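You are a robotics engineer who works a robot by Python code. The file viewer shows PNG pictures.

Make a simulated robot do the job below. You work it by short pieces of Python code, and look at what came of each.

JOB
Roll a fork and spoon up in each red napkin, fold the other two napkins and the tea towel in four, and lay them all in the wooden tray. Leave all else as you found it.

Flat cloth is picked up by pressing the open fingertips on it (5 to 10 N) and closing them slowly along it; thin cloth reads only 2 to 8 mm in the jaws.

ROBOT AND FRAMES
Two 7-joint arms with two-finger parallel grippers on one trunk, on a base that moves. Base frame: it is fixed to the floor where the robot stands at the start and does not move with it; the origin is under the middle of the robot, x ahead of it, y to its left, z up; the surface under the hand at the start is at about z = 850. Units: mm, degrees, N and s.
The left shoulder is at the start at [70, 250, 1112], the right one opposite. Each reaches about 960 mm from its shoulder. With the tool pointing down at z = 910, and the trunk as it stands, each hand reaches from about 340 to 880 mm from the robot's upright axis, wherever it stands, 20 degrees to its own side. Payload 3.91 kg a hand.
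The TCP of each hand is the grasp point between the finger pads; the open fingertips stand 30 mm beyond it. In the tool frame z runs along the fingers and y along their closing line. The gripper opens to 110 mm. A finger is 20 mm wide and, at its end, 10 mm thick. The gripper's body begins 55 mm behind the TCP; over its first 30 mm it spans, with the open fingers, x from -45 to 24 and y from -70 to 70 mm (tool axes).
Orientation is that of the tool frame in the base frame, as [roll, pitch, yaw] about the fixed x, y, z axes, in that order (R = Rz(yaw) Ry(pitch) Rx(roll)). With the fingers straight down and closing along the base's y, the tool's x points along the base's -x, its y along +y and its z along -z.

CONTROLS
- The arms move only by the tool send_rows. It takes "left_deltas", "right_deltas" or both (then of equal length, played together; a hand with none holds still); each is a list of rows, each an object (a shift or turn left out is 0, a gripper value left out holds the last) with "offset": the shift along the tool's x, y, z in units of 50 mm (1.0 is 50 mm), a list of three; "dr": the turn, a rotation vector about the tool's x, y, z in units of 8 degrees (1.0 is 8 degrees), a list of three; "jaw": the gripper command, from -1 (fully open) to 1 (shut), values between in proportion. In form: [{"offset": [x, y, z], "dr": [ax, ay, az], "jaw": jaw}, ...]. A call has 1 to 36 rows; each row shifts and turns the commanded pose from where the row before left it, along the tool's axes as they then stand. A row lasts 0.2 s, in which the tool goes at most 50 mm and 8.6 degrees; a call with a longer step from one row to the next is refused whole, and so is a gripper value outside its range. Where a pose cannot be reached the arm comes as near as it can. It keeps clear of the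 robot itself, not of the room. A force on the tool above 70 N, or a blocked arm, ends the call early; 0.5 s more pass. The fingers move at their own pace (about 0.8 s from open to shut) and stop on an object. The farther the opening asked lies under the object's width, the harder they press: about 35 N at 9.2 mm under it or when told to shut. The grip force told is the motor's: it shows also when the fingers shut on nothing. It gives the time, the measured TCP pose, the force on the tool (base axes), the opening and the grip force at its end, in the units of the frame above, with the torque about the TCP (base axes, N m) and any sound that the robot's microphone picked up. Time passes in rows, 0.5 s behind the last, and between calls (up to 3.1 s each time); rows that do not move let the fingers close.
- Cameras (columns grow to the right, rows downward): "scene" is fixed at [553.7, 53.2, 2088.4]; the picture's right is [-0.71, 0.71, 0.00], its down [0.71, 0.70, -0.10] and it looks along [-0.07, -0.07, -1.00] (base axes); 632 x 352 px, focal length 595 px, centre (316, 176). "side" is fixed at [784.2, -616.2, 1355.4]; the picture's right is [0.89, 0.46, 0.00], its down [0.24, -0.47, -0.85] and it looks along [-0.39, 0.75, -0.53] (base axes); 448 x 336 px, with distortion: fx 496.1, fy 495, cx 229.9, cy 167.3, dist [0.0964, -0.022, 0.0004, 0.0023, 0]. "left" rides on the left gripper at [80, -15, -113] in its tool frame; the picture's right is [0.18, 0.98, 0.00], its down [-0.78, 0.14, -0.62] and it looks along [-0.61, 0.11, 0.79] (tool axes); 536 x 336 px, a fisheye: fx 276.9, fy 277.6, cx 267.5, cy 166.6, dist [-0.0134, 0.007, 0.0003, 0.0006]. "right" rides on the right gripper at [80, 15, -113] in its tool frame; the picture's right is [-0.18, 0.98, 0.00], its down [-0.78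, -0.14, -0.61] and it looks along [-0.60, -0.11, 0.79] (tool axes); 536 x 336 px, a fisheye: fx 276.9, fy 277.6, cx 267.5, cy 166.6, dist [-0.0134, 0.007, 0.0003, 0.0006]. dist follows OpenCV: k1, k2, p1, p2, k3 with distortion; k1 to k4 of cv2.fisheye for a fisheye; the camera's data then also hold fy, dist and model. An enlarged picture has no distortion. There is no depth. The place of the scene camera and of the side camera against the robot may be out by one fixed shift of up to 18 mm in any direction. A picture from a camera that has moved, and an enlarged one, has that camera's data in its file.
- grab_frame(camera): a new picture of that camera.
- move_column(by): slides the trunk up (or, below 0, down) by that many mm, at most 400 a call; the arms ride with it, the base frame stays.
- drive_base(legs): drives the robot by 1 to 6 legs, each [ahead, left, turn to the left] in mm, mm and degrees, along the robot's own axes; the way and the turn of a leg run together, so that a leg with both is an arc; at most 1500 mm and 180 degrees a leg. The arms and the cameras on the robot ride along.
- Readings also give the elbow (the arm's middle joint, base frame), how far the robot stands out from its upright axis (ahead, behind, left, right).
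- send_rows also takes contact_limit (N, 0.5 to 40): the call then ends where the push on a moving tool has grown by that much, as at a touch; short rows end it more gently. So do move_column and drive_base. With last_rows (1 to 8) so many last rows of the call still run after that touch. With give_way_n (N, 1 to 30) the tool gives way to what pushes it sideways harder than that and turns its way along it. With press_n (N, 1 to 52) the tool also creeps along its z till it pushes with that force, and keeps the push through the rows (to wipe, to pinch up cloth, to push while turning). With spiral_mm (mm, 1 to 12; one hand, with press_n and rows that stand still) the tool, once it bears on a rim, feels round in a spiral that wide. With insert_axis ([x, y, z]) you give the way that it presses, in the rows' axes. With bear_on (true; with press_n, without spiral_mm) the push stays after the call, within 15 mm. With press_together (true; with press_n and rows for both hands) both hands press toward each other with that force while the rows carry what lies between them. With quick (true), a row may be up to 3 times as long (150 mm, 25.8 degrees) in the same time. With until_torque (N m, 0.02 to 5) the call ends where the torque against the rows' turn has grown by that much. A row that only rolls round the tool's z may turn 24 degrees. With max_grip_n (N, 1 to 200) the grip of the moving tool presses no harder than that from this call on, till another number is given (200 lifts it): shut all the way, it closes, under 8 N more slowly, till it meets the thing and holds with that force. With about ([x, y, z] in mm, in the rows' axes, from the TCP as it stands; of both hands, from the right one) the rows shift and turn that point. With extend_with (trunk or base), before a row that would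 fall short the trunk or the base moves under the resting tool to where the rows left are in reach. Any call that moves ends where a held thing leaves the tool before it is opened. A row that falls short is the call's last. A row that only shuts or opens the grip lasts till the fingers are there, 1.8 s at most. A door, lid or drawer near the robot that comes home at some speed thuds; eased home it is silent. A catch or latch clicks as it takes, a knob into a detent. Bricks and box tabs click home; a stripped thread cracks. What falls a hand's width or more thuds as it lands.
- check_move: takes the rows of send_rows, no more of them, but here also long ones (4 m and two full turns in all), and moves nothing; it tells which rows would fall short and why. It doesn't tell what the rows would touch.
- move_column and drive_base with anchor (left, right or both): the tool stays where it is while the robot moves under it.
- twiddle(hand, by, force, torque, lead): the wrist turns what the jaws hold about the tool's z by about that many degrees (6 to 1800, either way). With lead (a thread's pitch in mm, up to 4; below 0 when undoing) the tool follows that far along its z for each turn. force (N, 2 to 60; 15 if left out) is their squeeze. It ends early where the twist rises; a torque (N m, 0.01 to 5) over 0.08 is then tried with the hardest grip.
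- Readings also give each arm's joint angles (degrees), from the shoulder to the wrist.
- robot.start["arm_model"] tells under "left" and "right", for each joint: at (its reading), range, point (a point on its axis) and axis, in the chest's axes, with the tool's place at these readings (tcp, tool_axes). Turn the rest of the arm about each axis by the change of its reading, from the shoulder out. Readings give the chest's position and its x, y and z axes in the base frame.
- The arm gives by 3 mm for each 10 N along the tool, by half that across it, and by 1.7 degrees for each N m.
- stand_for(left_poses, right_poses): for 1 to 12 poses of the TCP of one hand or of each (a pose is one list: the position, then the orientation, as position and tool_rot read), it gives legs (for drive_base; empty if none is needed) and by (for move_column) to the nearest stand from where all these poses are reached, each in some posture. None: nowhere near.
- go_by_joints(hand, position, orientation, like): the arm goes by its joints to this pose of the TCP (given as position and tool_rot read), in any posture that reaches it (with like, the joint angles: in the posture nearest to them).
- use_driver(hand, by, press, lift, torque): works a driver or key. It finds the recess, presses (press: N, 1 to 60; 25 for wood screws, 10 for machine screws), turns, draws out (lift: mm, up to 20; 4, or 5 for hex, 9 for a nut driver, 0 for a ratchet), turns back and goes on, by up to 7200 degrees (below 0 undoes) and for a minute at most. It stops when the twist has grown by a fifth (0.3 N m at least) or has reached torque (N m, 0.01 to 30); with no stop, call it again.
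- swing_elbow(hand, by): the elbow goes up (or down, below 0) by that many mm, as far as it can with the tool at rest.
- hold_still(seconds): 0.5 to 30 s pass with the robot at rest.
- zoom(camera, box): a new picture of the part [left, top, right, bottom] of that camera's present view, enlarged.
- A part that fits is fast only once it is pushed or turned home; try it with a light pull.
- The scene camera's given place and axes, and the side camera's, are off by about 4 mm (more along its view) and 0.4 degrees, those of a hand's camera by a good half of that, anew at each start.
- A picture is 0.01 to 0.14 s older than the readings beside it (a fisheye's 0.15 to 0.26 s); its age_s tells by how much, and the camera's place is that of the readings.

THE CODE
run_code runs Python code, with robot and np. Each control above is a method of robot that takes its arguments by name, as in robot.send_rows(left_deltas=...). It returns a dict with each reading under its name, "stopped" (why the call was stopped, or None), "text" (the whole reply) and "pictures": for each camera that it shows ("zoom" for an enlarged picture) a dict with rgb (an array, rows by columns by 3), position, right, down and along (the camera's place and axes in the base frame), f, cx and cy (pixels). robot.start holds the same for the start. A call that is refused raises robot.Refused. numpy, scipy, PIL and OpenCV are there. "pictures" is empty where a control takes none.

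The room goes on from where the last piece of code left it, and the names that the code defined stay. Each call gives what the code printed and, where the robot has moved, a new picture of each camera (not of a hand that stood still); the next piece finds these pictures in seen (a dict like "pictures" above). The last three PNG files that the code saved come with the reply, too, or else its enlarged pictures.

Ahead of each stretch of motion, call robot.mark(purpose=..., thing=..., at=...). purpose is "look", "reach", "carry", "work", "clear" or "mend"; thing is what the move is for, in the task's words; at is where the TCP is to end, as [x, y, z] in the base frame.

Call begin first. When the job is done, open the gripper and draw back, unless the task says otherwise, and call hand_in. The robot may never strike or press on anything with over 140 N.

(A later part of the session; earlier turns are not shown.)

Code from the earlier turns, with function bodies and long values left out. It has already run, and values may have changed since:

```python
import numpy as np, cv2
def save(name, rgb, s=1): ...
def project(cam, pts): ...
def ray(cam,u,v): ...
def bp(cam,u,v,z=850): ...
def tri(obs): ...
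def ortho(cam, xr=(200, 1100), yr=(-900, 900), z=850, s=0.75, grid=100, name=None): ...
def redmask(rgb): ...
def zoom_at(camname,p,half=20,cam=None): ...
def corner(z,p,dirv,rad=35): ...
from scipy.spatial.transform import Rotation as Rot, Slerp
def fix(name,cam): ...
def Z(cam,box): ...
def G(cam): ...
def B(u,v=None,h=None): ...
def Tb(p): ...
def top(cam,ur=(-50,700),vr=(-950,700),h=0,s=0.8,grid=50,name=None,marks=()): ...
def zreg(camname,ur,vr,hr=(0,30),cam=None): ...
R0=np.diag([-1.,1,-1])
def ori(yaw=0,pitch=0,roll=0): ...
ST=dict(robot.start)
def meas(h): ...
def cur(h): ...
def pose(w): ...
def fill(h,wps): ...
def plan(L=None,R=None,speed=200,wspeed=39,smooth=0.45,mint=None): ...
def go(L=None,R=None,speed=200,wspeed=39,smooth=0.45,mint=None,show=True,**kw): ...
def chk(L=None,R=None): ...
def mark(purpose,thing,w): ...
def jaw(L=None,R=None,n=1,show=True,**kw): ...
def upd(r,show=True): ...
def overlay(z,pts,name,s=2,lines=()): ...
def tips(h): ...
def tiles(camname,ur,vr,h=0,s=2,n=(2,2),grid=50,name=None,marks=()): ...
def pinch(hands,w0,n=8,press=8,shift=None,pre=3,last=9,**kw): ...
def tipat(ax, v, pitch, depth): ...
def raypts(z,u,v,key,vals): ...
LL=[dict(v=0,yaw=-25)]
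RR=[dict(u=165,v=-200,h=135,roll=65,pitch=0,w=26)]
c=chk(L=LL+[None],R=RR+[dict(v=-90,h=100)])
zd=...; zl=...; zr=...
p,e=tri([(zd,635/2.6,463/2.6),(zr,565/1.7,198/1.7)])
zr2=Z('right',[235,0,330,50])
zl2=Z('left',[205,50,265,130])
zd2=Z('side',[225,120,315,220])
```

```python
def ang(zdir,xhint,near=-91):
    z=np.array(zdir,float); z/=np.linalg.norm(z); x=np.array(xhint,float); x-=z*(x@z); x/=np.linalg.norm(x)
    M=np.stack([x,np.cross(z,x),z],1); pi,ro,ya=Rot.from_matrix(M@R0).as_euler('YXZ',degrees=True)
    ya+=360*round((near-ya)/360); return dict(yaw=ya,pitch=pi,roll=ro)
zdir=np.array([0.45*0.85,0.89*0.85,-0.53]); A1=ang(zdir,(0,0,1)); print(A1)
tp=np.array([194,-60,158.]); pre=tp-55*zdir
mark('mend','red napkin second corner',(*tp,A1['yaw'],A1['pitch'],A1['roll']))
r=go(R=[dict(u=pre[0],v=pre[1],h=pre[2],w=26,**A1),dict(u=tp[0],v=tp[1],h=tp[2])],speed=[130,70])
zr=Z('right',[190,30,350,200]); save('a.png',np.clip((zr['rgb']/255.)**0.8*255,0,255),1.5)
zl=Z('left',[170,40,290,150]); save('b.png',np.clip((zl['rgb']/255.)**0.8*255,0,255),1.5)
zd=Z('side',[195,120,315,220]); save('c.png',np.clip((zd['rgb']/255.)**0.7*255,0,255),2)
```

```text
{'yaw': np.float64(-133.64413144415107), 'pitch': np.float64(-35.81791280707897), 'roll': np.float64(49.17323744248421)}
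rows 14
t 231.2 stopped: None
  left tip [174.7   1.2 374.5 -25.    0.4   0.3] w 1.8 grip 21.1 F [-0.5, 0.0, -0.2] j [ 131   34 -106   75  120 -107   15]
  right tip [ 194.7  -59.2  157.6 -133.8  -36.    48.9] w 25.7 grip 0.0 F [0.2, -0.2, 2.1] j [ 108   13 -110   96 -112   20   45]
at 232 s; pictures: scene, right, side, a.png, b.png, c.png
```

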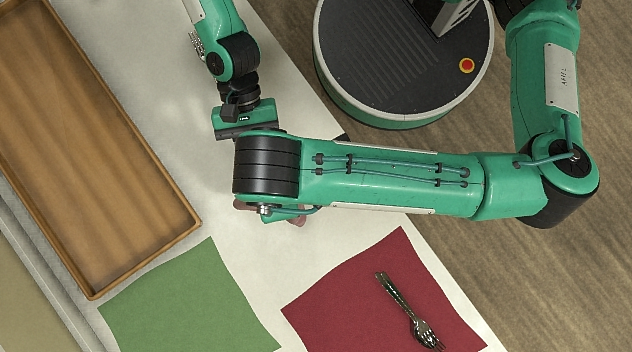

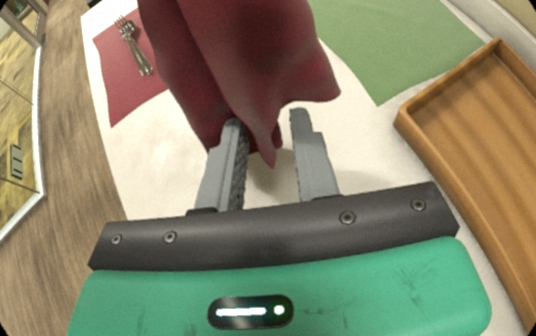

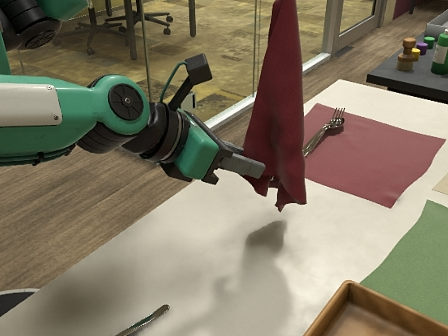

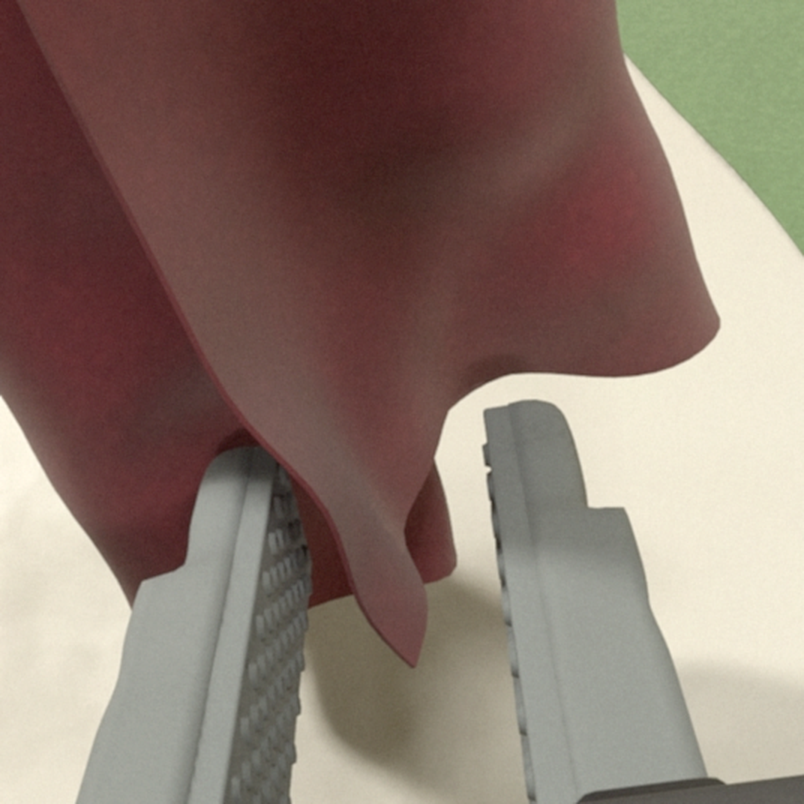

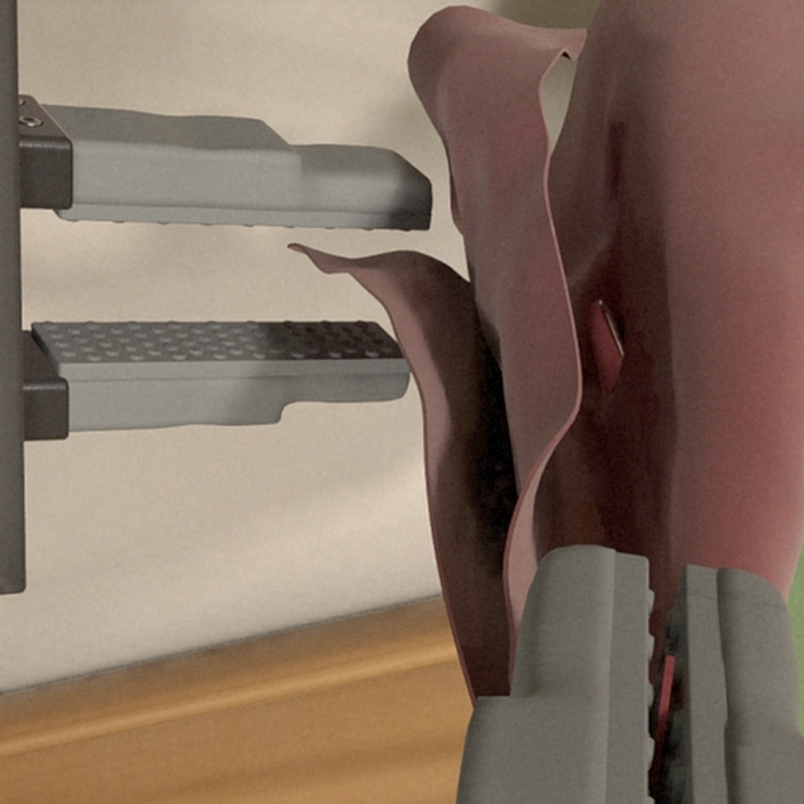

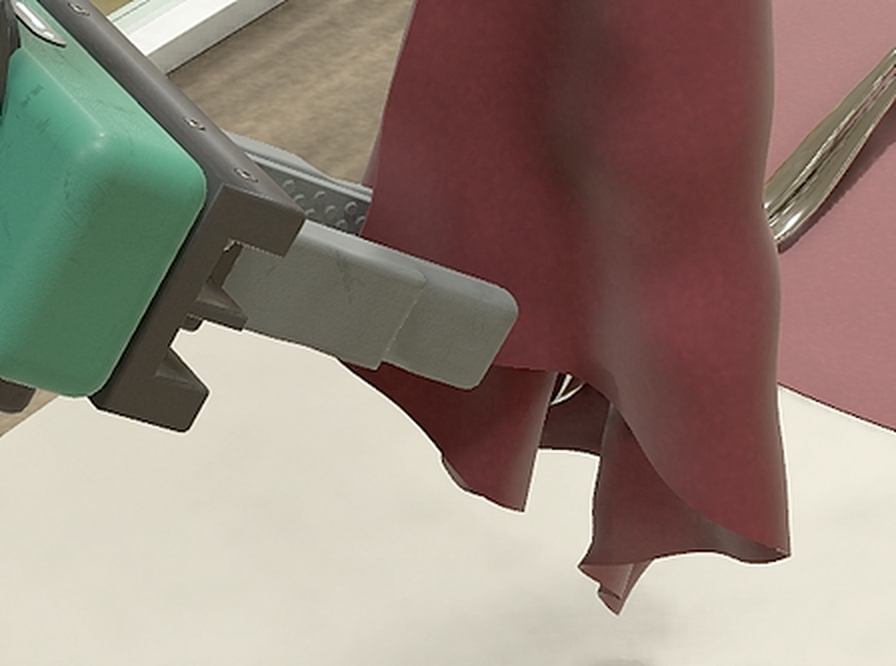

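```python
r=jaw(R=0,n=1,max_grip_n=25)
if ST['right_gripper_width']>0.8:
    mark('mend','red napkin spread',(40,-135,320,-91))
    LL=[dict(u=120,v=70,h=365,yaw=-60),dict(u=45,v=115,h=330,yaw=-91,pitch=0,roll=0)]
    RR=[dict(u=125,v=-105,h=235,yaw=-112,pitch=-18,roll=25),dict(u=45,v=-135,h=330,yaw=-91,pitch=0,roll=0)]
    c=chk(L=LL,R=RR)
    if 'every row' in c['text']:
        r=go(L=LL,R=RR,speed=130)
        zd=Z('side',[40,0,330,300]); save('c.png',np.clip((zd['rgb']/255.)**0.7*255,0,255),2.4)
```

```text
t 232.7 stopped: None
  left tip [174.6   1.2 374.5 -25.    0.4   0.3] w 1.8 grip 21.2 F [-0.5, 0.1, -0.2] j [ 131   34 -106   75  120 -107   15]
  right tip [ 194.5  -59.6  157.6 -134.   -36.1   49. ] w 1.8 grip 24.6 F [0.4, -0.2, 2.2] j [ 108   13 -110   96 -113   20   45]
every row is in reach
rows 12
t 236.9 stopped: None
  left tip [ 44.8 114.2 329.8 -91.1  -0.2   0.2] w 1.8 grip 21.6 F [-0.3, 0.2, -0.3] j [ 135   60 -102  102  117 -111  -47]
  right tip [  44.9 -135.2  329.3  -91.1   -0.1   -0. ] w 1.8 grip 20.6 F [-0.5, 0.1, 0.3] j [131   2 -97  80 -49  92 -12]
at 238 s; pictures: scene, right, left, side, c.png
```

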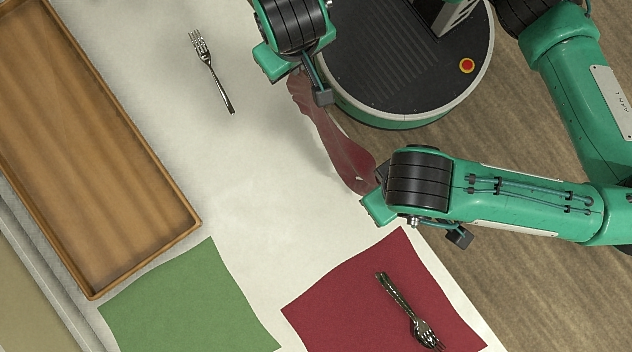

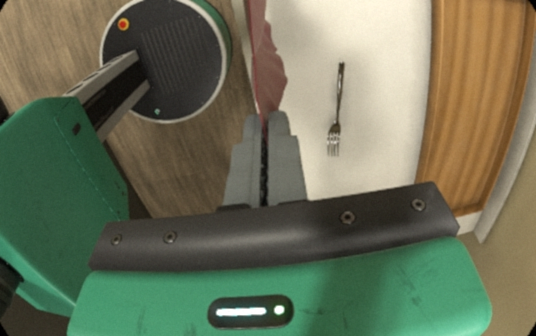

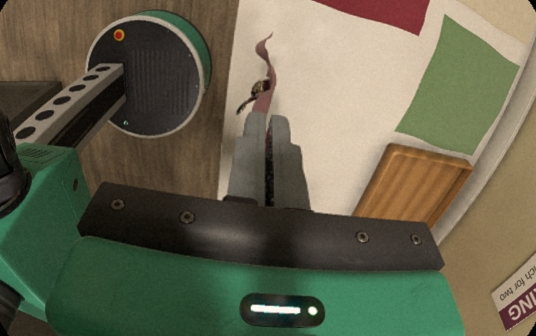

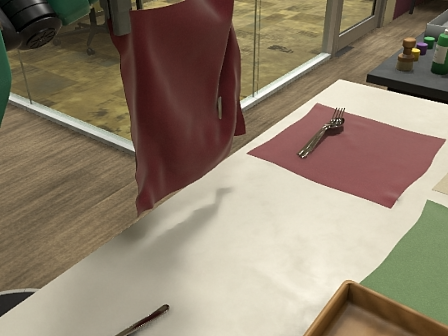

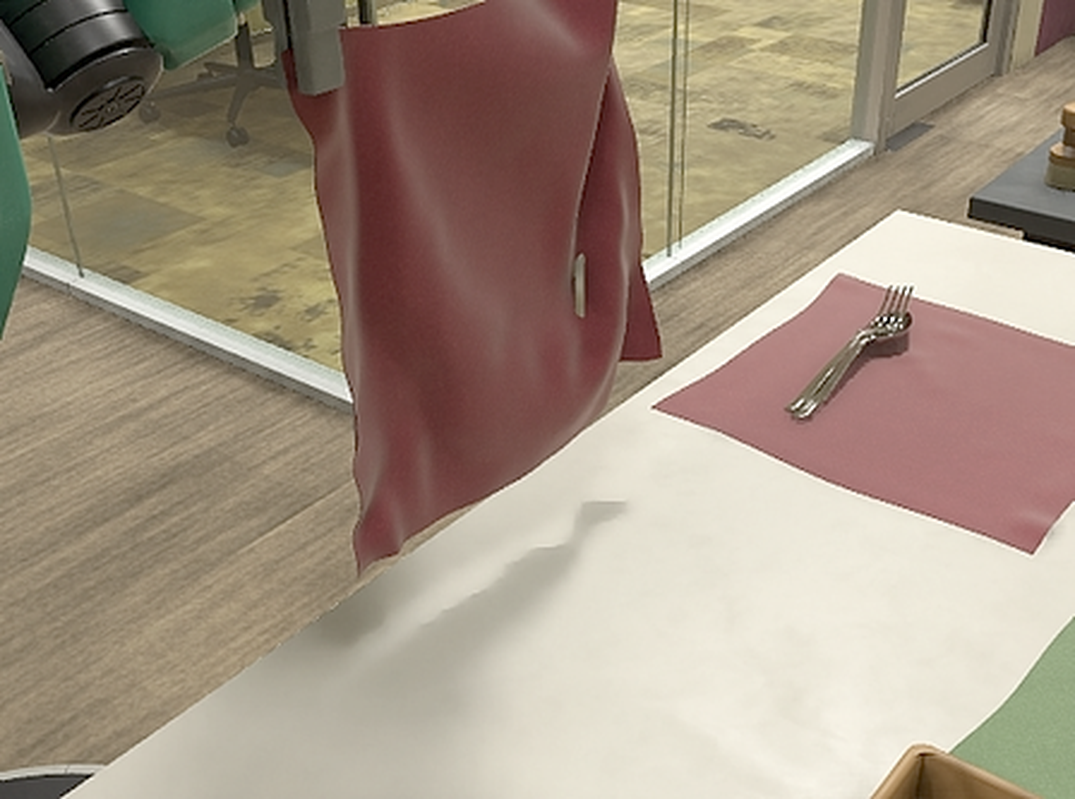

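```python
mark('mend','red napkin laid flat',(300,-142,8,-91,20))
path=[(42,285,0),(85,235,5),(190,125,12),(280,35,20),(300,8,20)]
r=go(L=[dict(u=a,h=b,pitch=c,v=119) for a,b,c in path],R=[dict(u=a,h=b,pitch=c,v=-142) for a,b,c in path],speed=150)
tiles('scene',(-20,360),(-200,200),h=5,s=2.5,n=(2,2),name='a.png')
zd=Z('side',[130,130,420,336]); save('c.png',zd['rgb'],2.4)
```

```text
rows 17
t 241.8 stopped: None
  left tip [265.4 117.4  48.8 -91.2  18.6  -0.2] w 1.8 grip 20.9 F [-0.6, -0.2, -0.6] j [  99   32 -112   52  112  -99  -75]
  right tip [ 254.7 -139.8   63.3  -90.9   17.6   -0. ] w 1.8 grip 20.6 F [-1.2, 0.1, 0.5] j [  93  -24 -112    8  -58  104  -57]
   ['right hand out of reach, approached as far as the arm can: row 14 (row 14: joint 2 at its end (1 is at the shoulder); short by 20.0 mm and 1.0 degrees)']
at 242 s; pictures: scene, right, left, side, a.png, c.png
```

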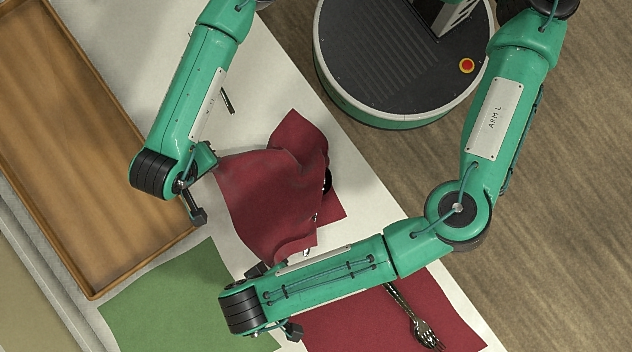

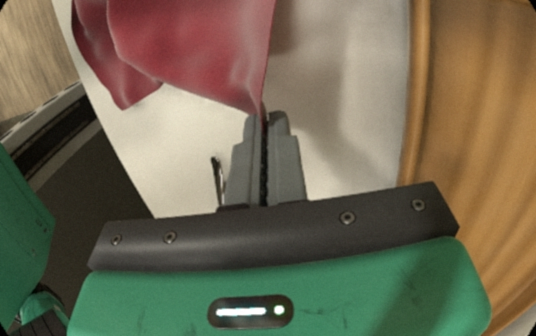

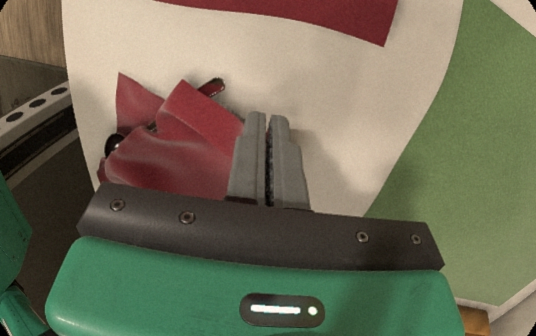

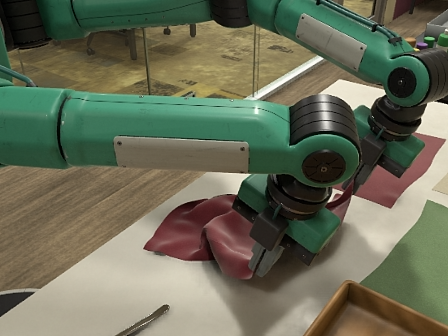

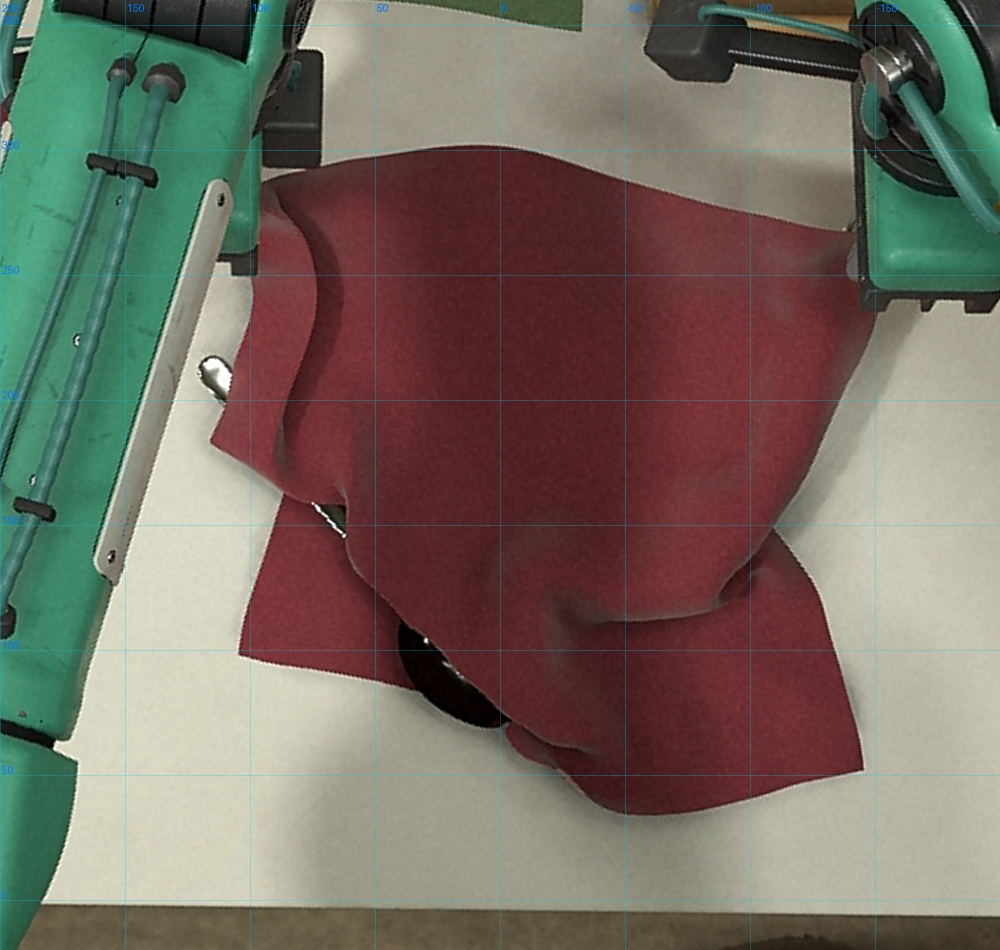

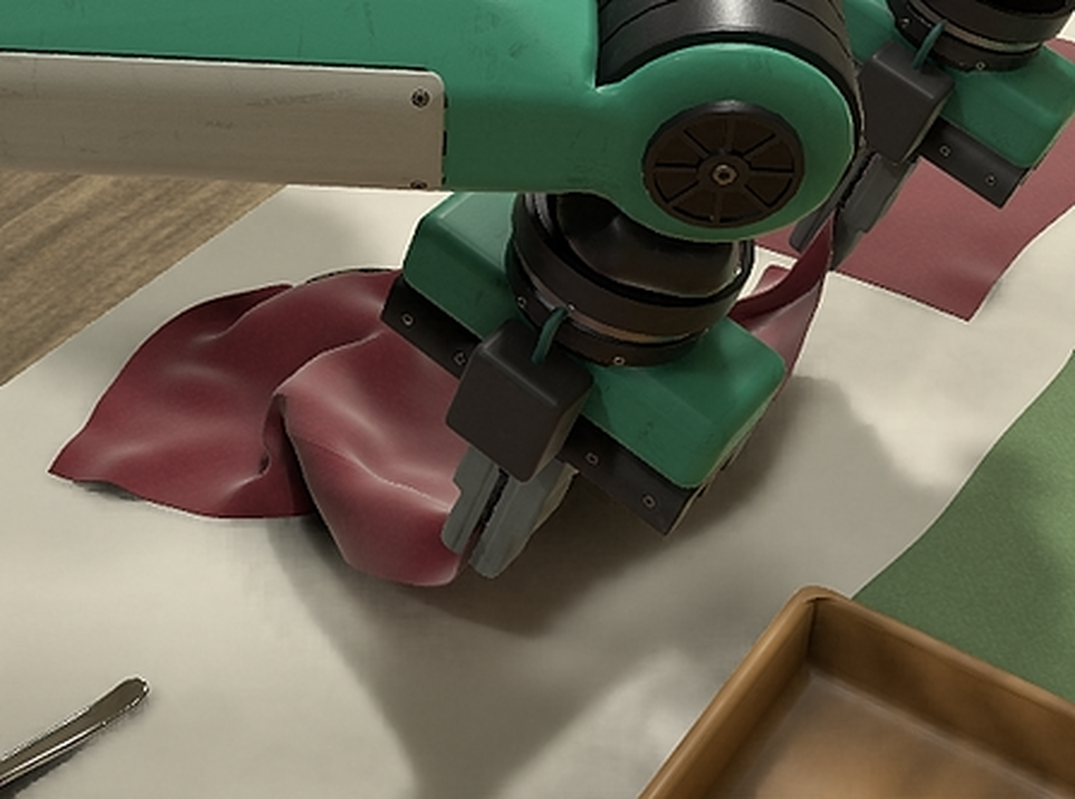

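```python
mark('mend','red napkin laid flat',(315,-140,15,-91,10))
r=upd(robot.drive_base(legs=[[30,200,0]],anchor='both')); print(ST['robot x, y, heading'])
LL=[dict(u=300,v=124,h=45,pitch=15),dict(u=328,v=128,h=12,pitch=15)]; RR=[dict(u=290,v=-138,h=45,pitch=12),dict(u=305,v=-135,h=12,pitch=12)]
c=chk(L=LL,R=RR)
if 'every row' in c['text']:
    r=go(L=LL,R=RR,speed=90)
    tiles('scene',(-20,360),(-200,200),h=5,s=2.5,n=(2,2),name='a.png')
    zl=Z('left',[30,20,300,220]); save('b.png',zl['rgb'],1.8)
```

```text
t 246.1 stopped: None
  left tip [265.8 108.8  49.  -91.2  18.5  -0.1] w 1.8 grip 21.0 F [-0.3, -0.5, -0.5] j [ 100   21 -110   63  117  -94  -53]
  right tip [ 251.5 -149.9   63.2  -90.9   17.5   -0. ] w 1.8 grip 21.2 F [-1.1, 0.3, 0.6] j [ 103   16 -112   66  -58   91  -45]
[-41.1, 3.4, -7.7]
every row is in reach
rows 7
t 248.6 stopped: None
  left tip [328.  129.3  12.1 -91.3  15.1  -0.3] w 1.8 grip 21.6 F [-1.0, -0.2, -0.7] j [  94   16 -109   46  112  -93  -64]
  right tip [ 304.6 -135.4   12.7  -90.9   12.1   -0. ] w 1.8 grip 21.1 F [-0.9, -0.2, 0.6] j [  98   10 -113   54  -63   86  -50]
at 249 s; pictures: scene, right, left, side, a.png, b.png
```

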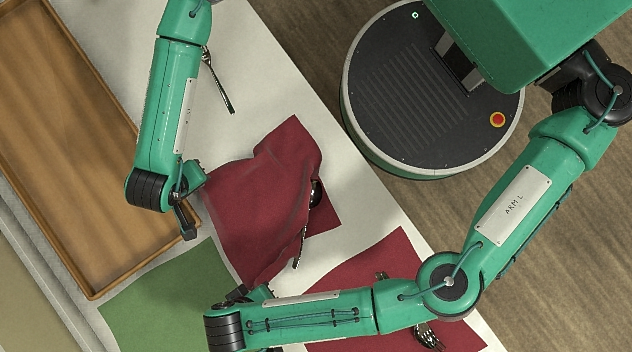

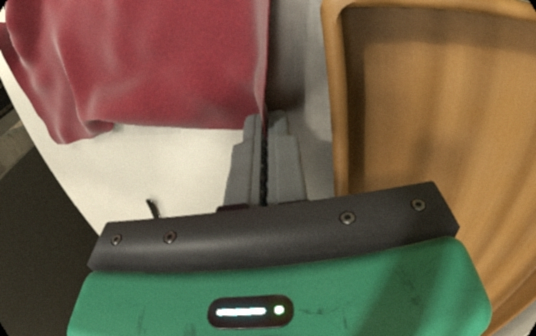

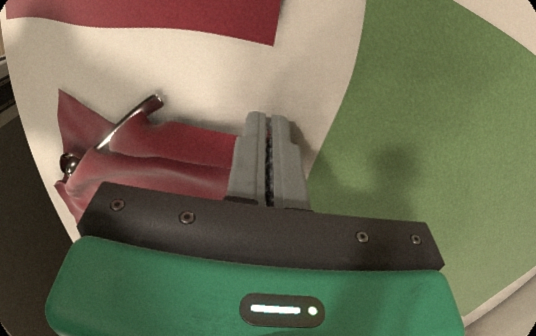

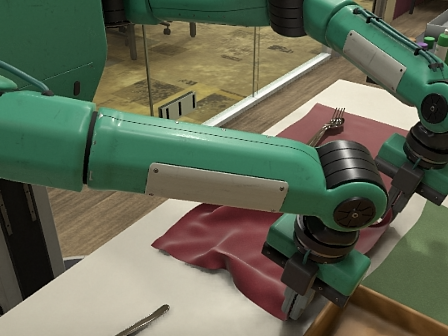

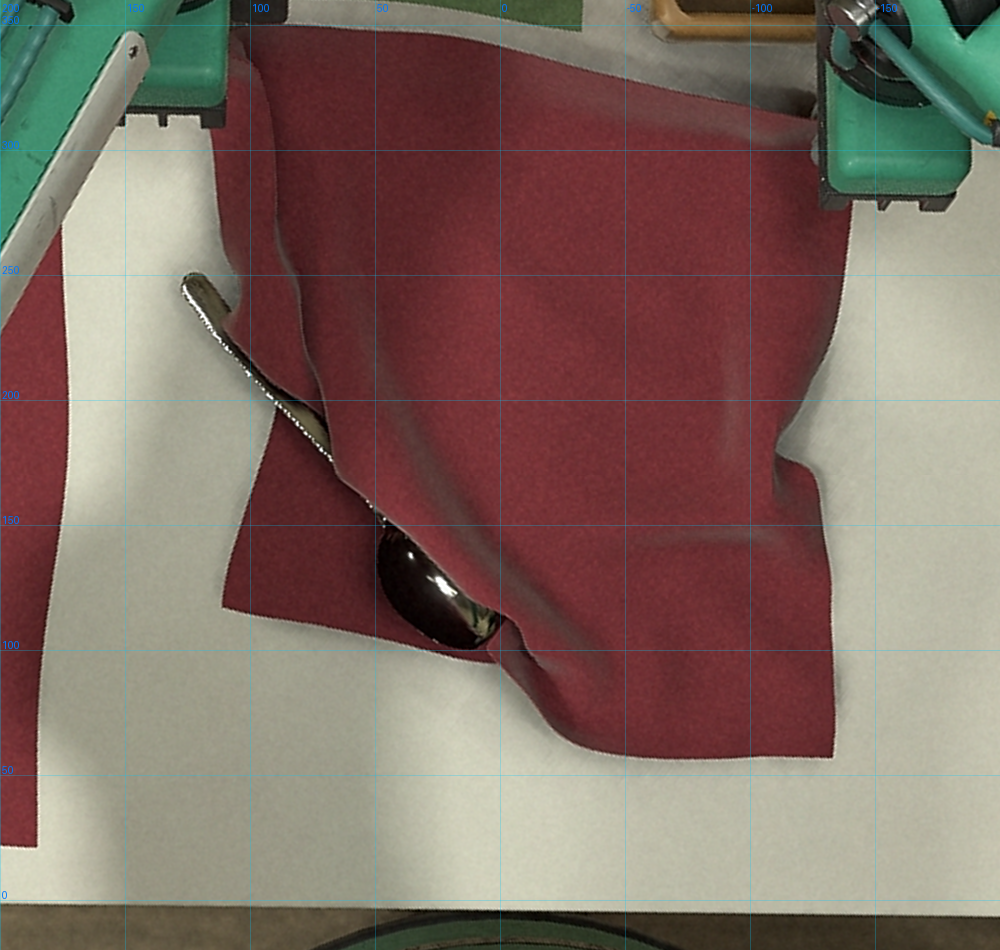

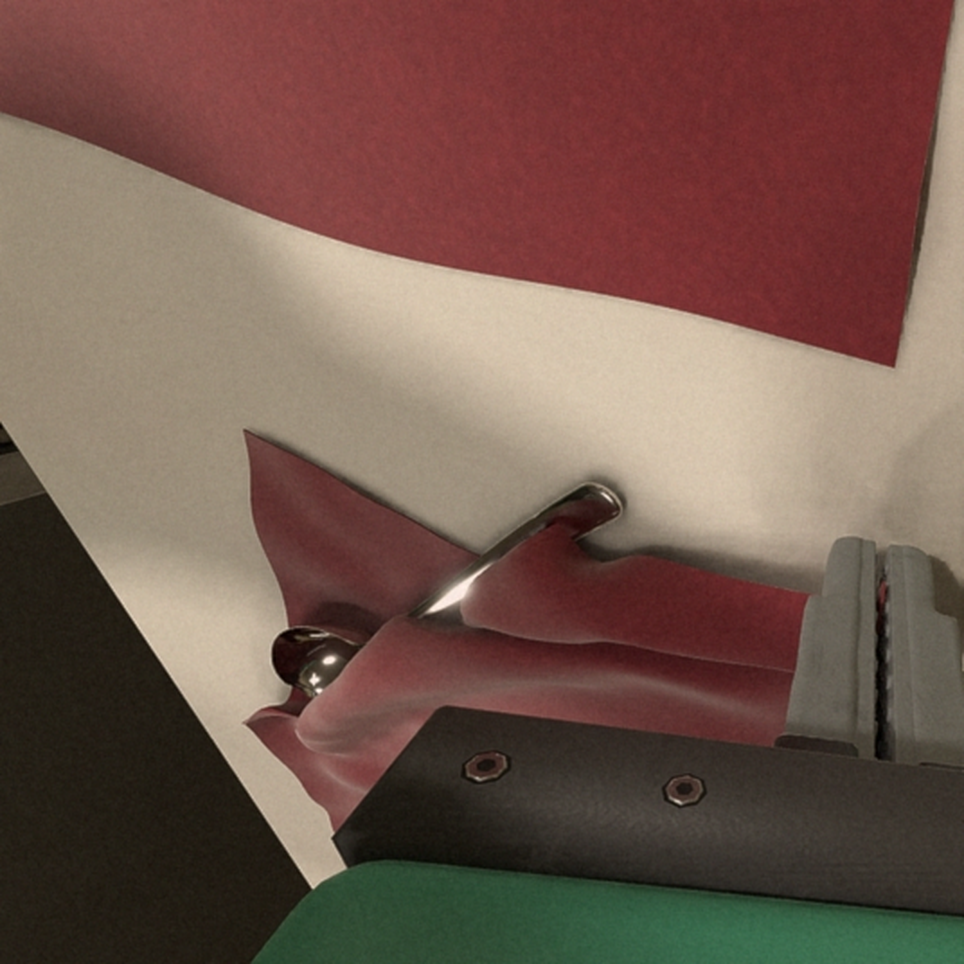

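```python
def br(z,g=0.7): return np.clip((z['rgb']/255.)**g*255,0,255)
zs=zreg('scene',(90,260),(-20,140),(0,30)); save('a.png',br(zs),2)
zl=Z('left',[55,85,175,195]); save('b.png',br(zl),1.9)
zs2=zreg('scene',(130,215),(30,100),(0,20)); save('c.png',br(zs2,0.6),2)
```

```text
at 249 s; pictures: a.png, b.png, c.png
```

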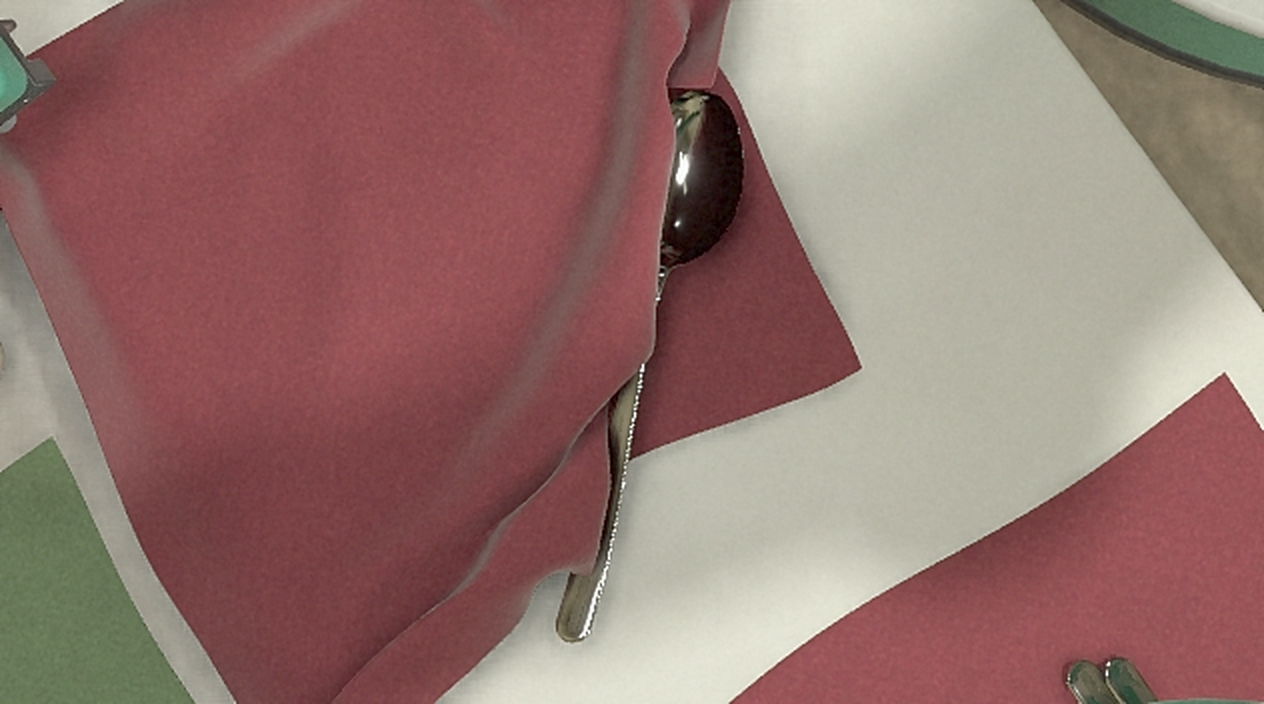

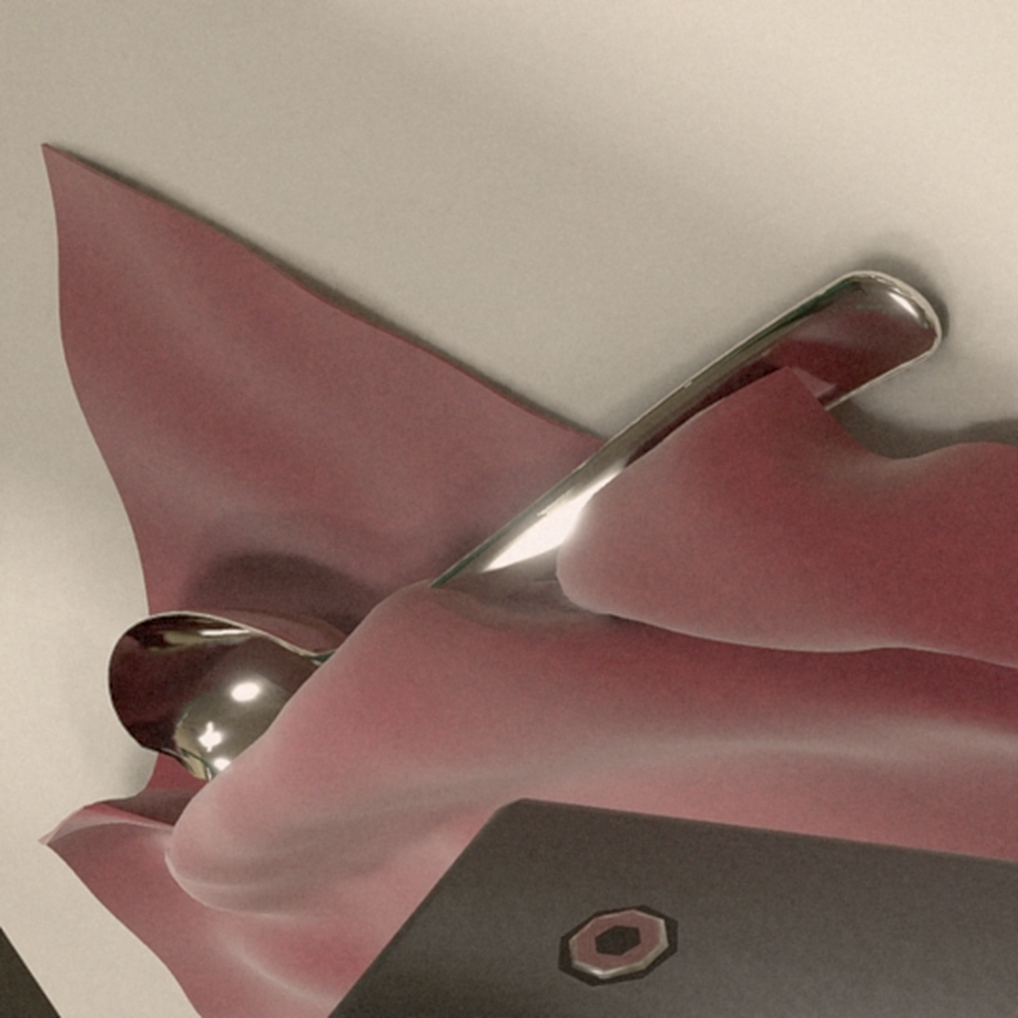

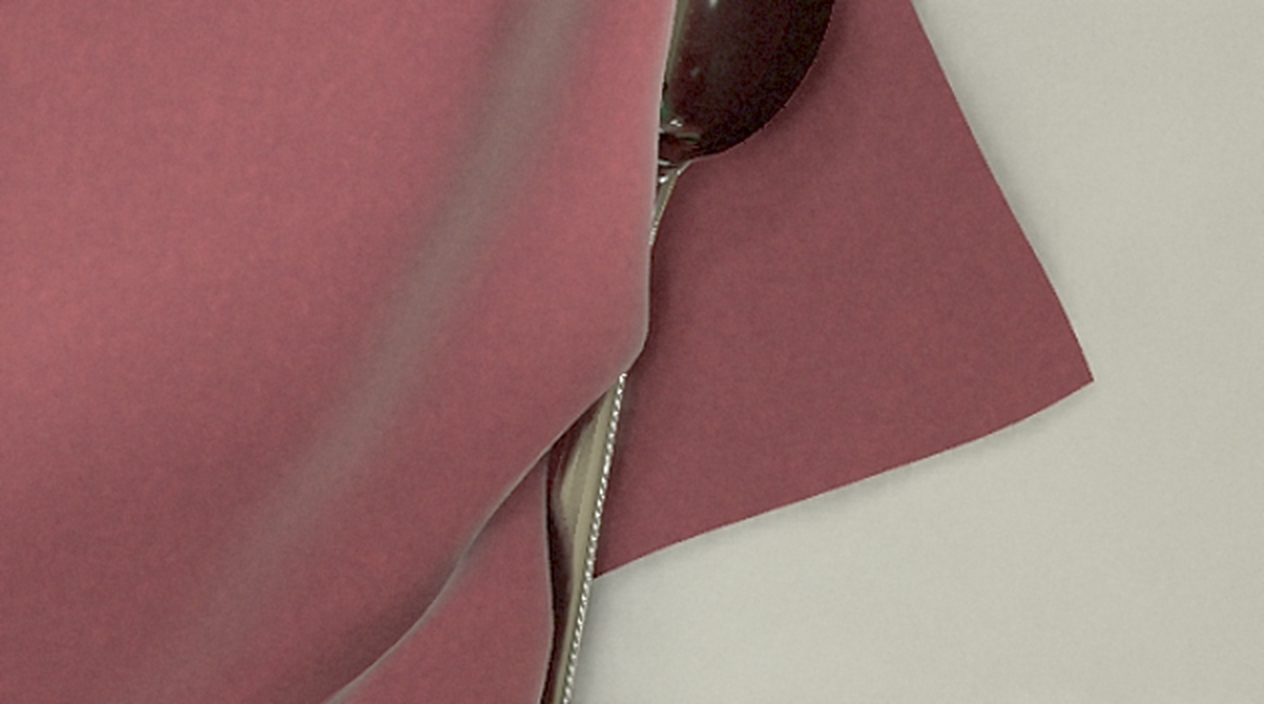

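```python
for n,a,b in [('neck',(665,272),(322,658)),('handle end',(572,638),(895,285)),('rim near',(735,215),(160,614)),('rim near2',(745,165),(112,660)),('tip',(700,92),(175,762)),('corner',(861,367),(44,144))]:
    p,e=tri([(zs,a[0]/2,a[1]/2),(zl,b[0]/1.9,b[1]/1.9)]); print(n,Tb(p),np.round(e,1))
tiles('scene',(70,200),(-40,90),h=20,s=7,n=(1,1),name='a.png',grid=10)
```

```text
neck [150.6  46.7  17.6] [0.3 0.3]
handle end [247.2 125.8   5.3] [1.3 1.3]
rim near [120.9  45.1  17.5] [0.1 0.1]
rim near2 [108.5  33.6  19.4] [0.4 0.4]
tip [104.7   6.2  15.6] [1.2 1.2]
corner [116.8 111.1   2.4] [0.4 0.4]
at 249 s; pictures: a.png
```

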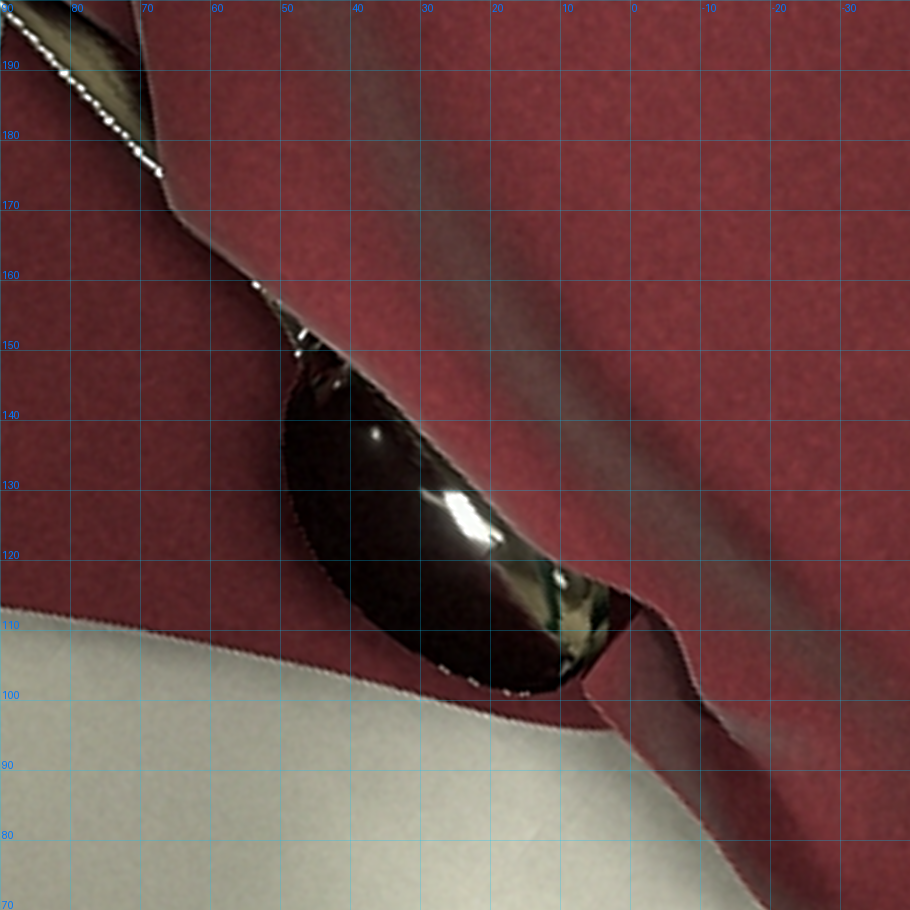

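```python
r=go(R=[dict(h=6,u=308),dict(w=20),dict(u=316,v=-142,h=45,pitch=8)],speed=80,mint=[0.2,0.4,0.4],smooth=0.25,show=False)
nn=np.array([0.635,-0.77]); rim=np.array([114.5,38.])
def bw(s,h): c=rim+(s-24)*nn; return dict(u=c[0],v=c[1],h=h)
mark('mend','spoon',(104,50,14,-140.5))
r=go(R=[dict(yaw=-140.5,pitch=0,roll=0,w=48,**bw(7,60)),bw(7,24)],speed=[170,70])
zr=Z('right',[170,0,390,200]); save('a.png',br(zr,0.8),1.7)
```

```text
rows 14
t 253.9 stopped: None
  left tip [327.9 129.6  11.9 -91.3  15.1  -0.3] w 1.8 grip 20.6 F [-0.8, -0.6, -0.8] j [  95   15 -110   46  114  -93  -64]
  right tip [ 104.    51.2   22.2 -140.7   -0.2   -0.1] w 47.2 grip 0.1 F [-0.6, 0.2, 0.4] j [ 113   -2 -119   92  -65   62   43]
at 254 s; pictures: scene, right, side, a.png
```

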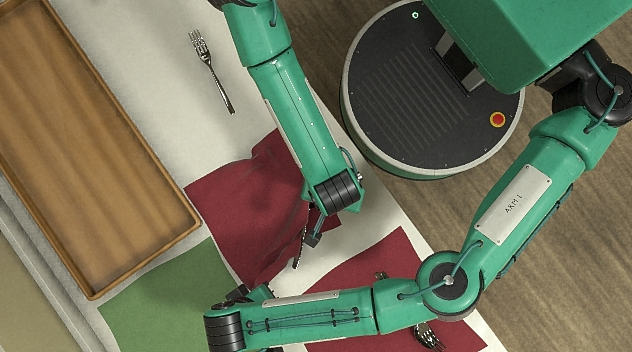

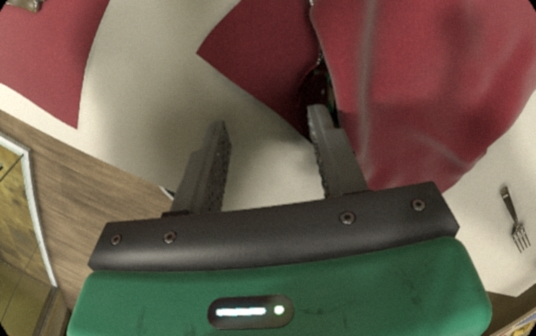

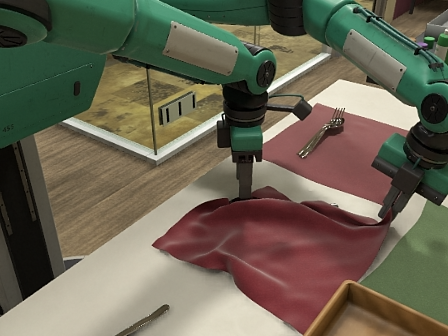

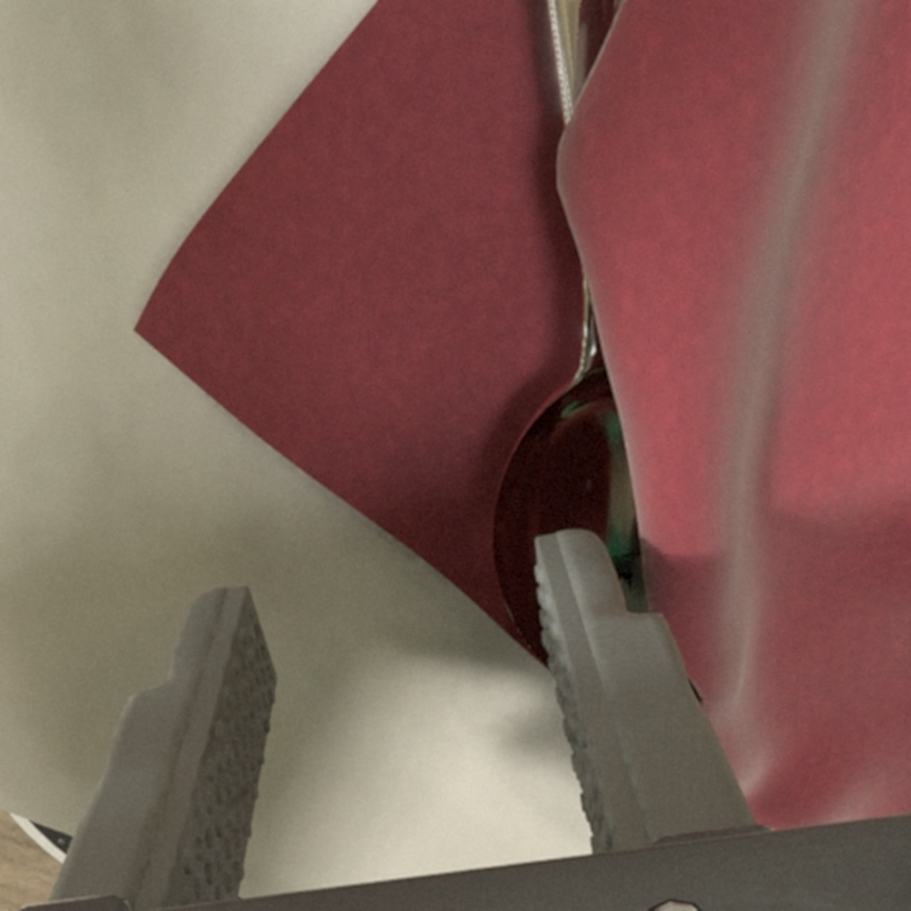

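```python
mark('mend','spoon',(128,22,16,-140.5))
r=go(R=[bw(10,13),bw(19,11),bw(28,15),bw(47,16)],speed=40,smooth=0.25)
zr=Z('right',[170,0,390,200]); save('a.png',br(zr,0.8),1.7)
zl=Z('left',[55,85,175,195]); save('b.png',br(zl),1.5)
```

```text
rows 8
t 255.8 stopped: None
  left tip [328.  129.5  11.9 -91.3  15.1  -0.3] w 1.8 grip 21.0 F [-0.7, -0.6, -0.8] j [  95   15 -110   46  114  -93  -64]
  right tip [ 129.8   20.    16.7 -140.7   -0.2   -0.1] w 47.2 grip 0.0 F [-0.6, 0.3, 0.2] j [ 112    2 -120   92  -66   62   39]
at 256 s; pictures: scene, right, side, a.png, b.png
```

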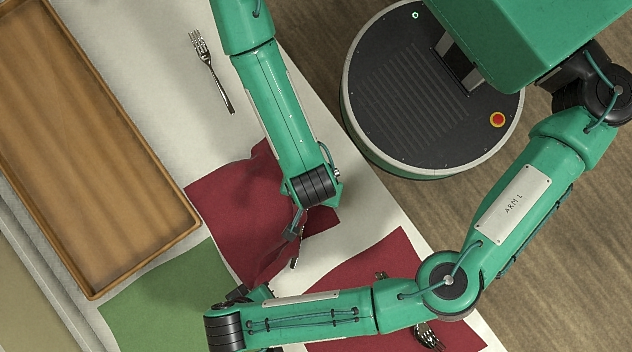

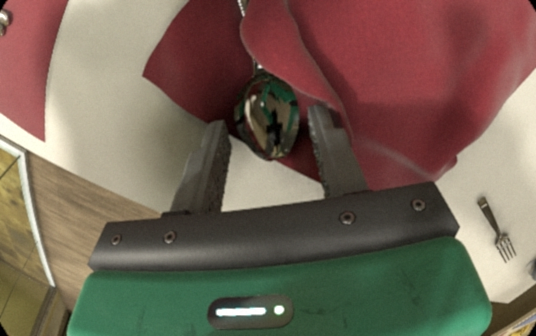

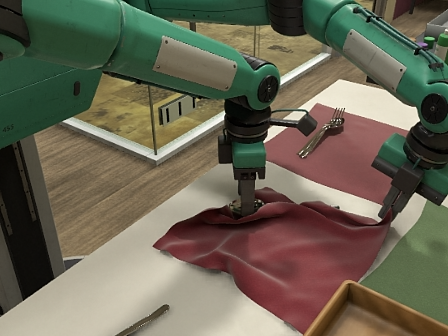

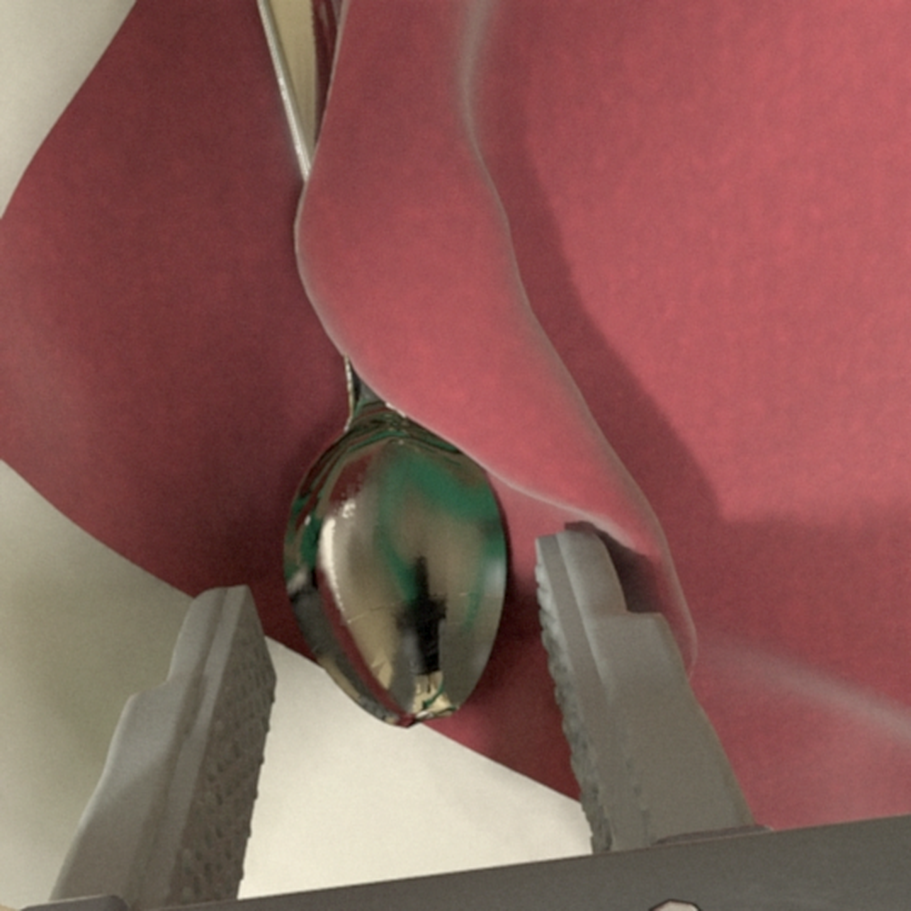

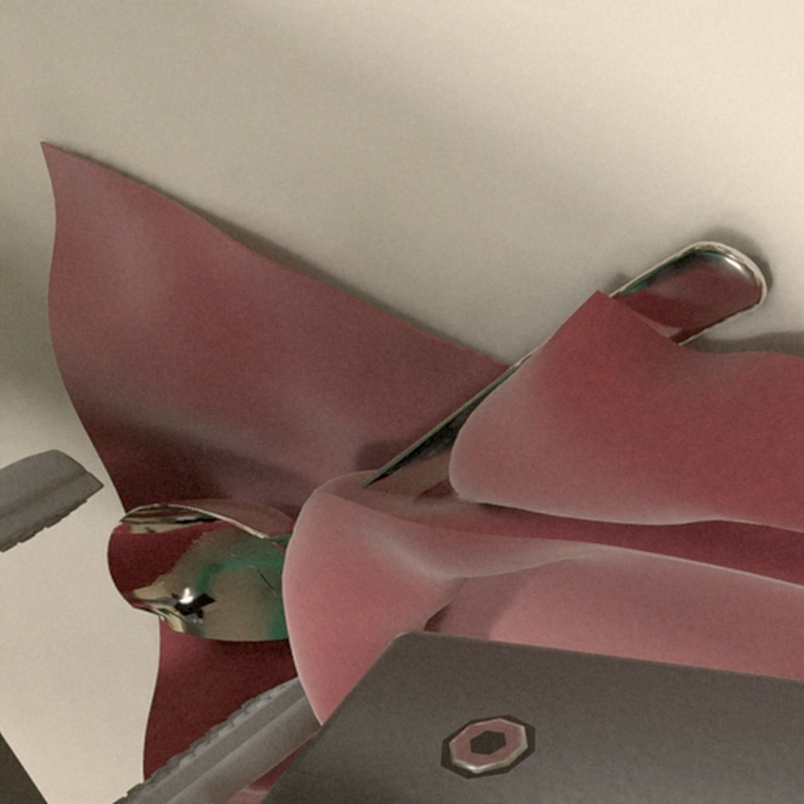

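```python
r=go(R=[dict(u=134,v=24,h=6)],speed=40,smooth=0.25,show=False)
r=jaw(R=0,n=1,max_grip_n=25)
if ST['right_gripper_width']>25:
    mark('mend','spoon drawn out of the napkin',(40,-50,30,-140.5))
    r=go(R=[dict(u=115,v=9,h=14),dict(u=36,v=-52,h=26)],speed=25,smooth=0.25,contact_limit=10)
zr=Z('right',[150,0,390,200]); save('a.png',br(zr,0.8),1.5)
zl=Z('left',[20,50,260,220]); save('b.png',br(zl),1.7)
tiles('scene',(-20,360),(-200,200),h=5,s=2.5,n=(2,2),name='c.png')
```

```text
t 259.4 stopped: None
  left tip [327.7 129.5  11.9 -91.3  15.1  -0.3] w 1.8 grip 21.3 F [-0.8, -0.4, -0.6] j [  95   15 -110   46  114  -93  -64]
  right tip [ 134.2   24.6   10.5 -140.7   -0.9   -0.3] w 4.8 grip 22.5 F [-0.3, 0.5, 10.2] j [ 112    1 -120   90  -67   62   39]
at 259 s; pictures: scene, right, side, a.png, b.png, c.png
```

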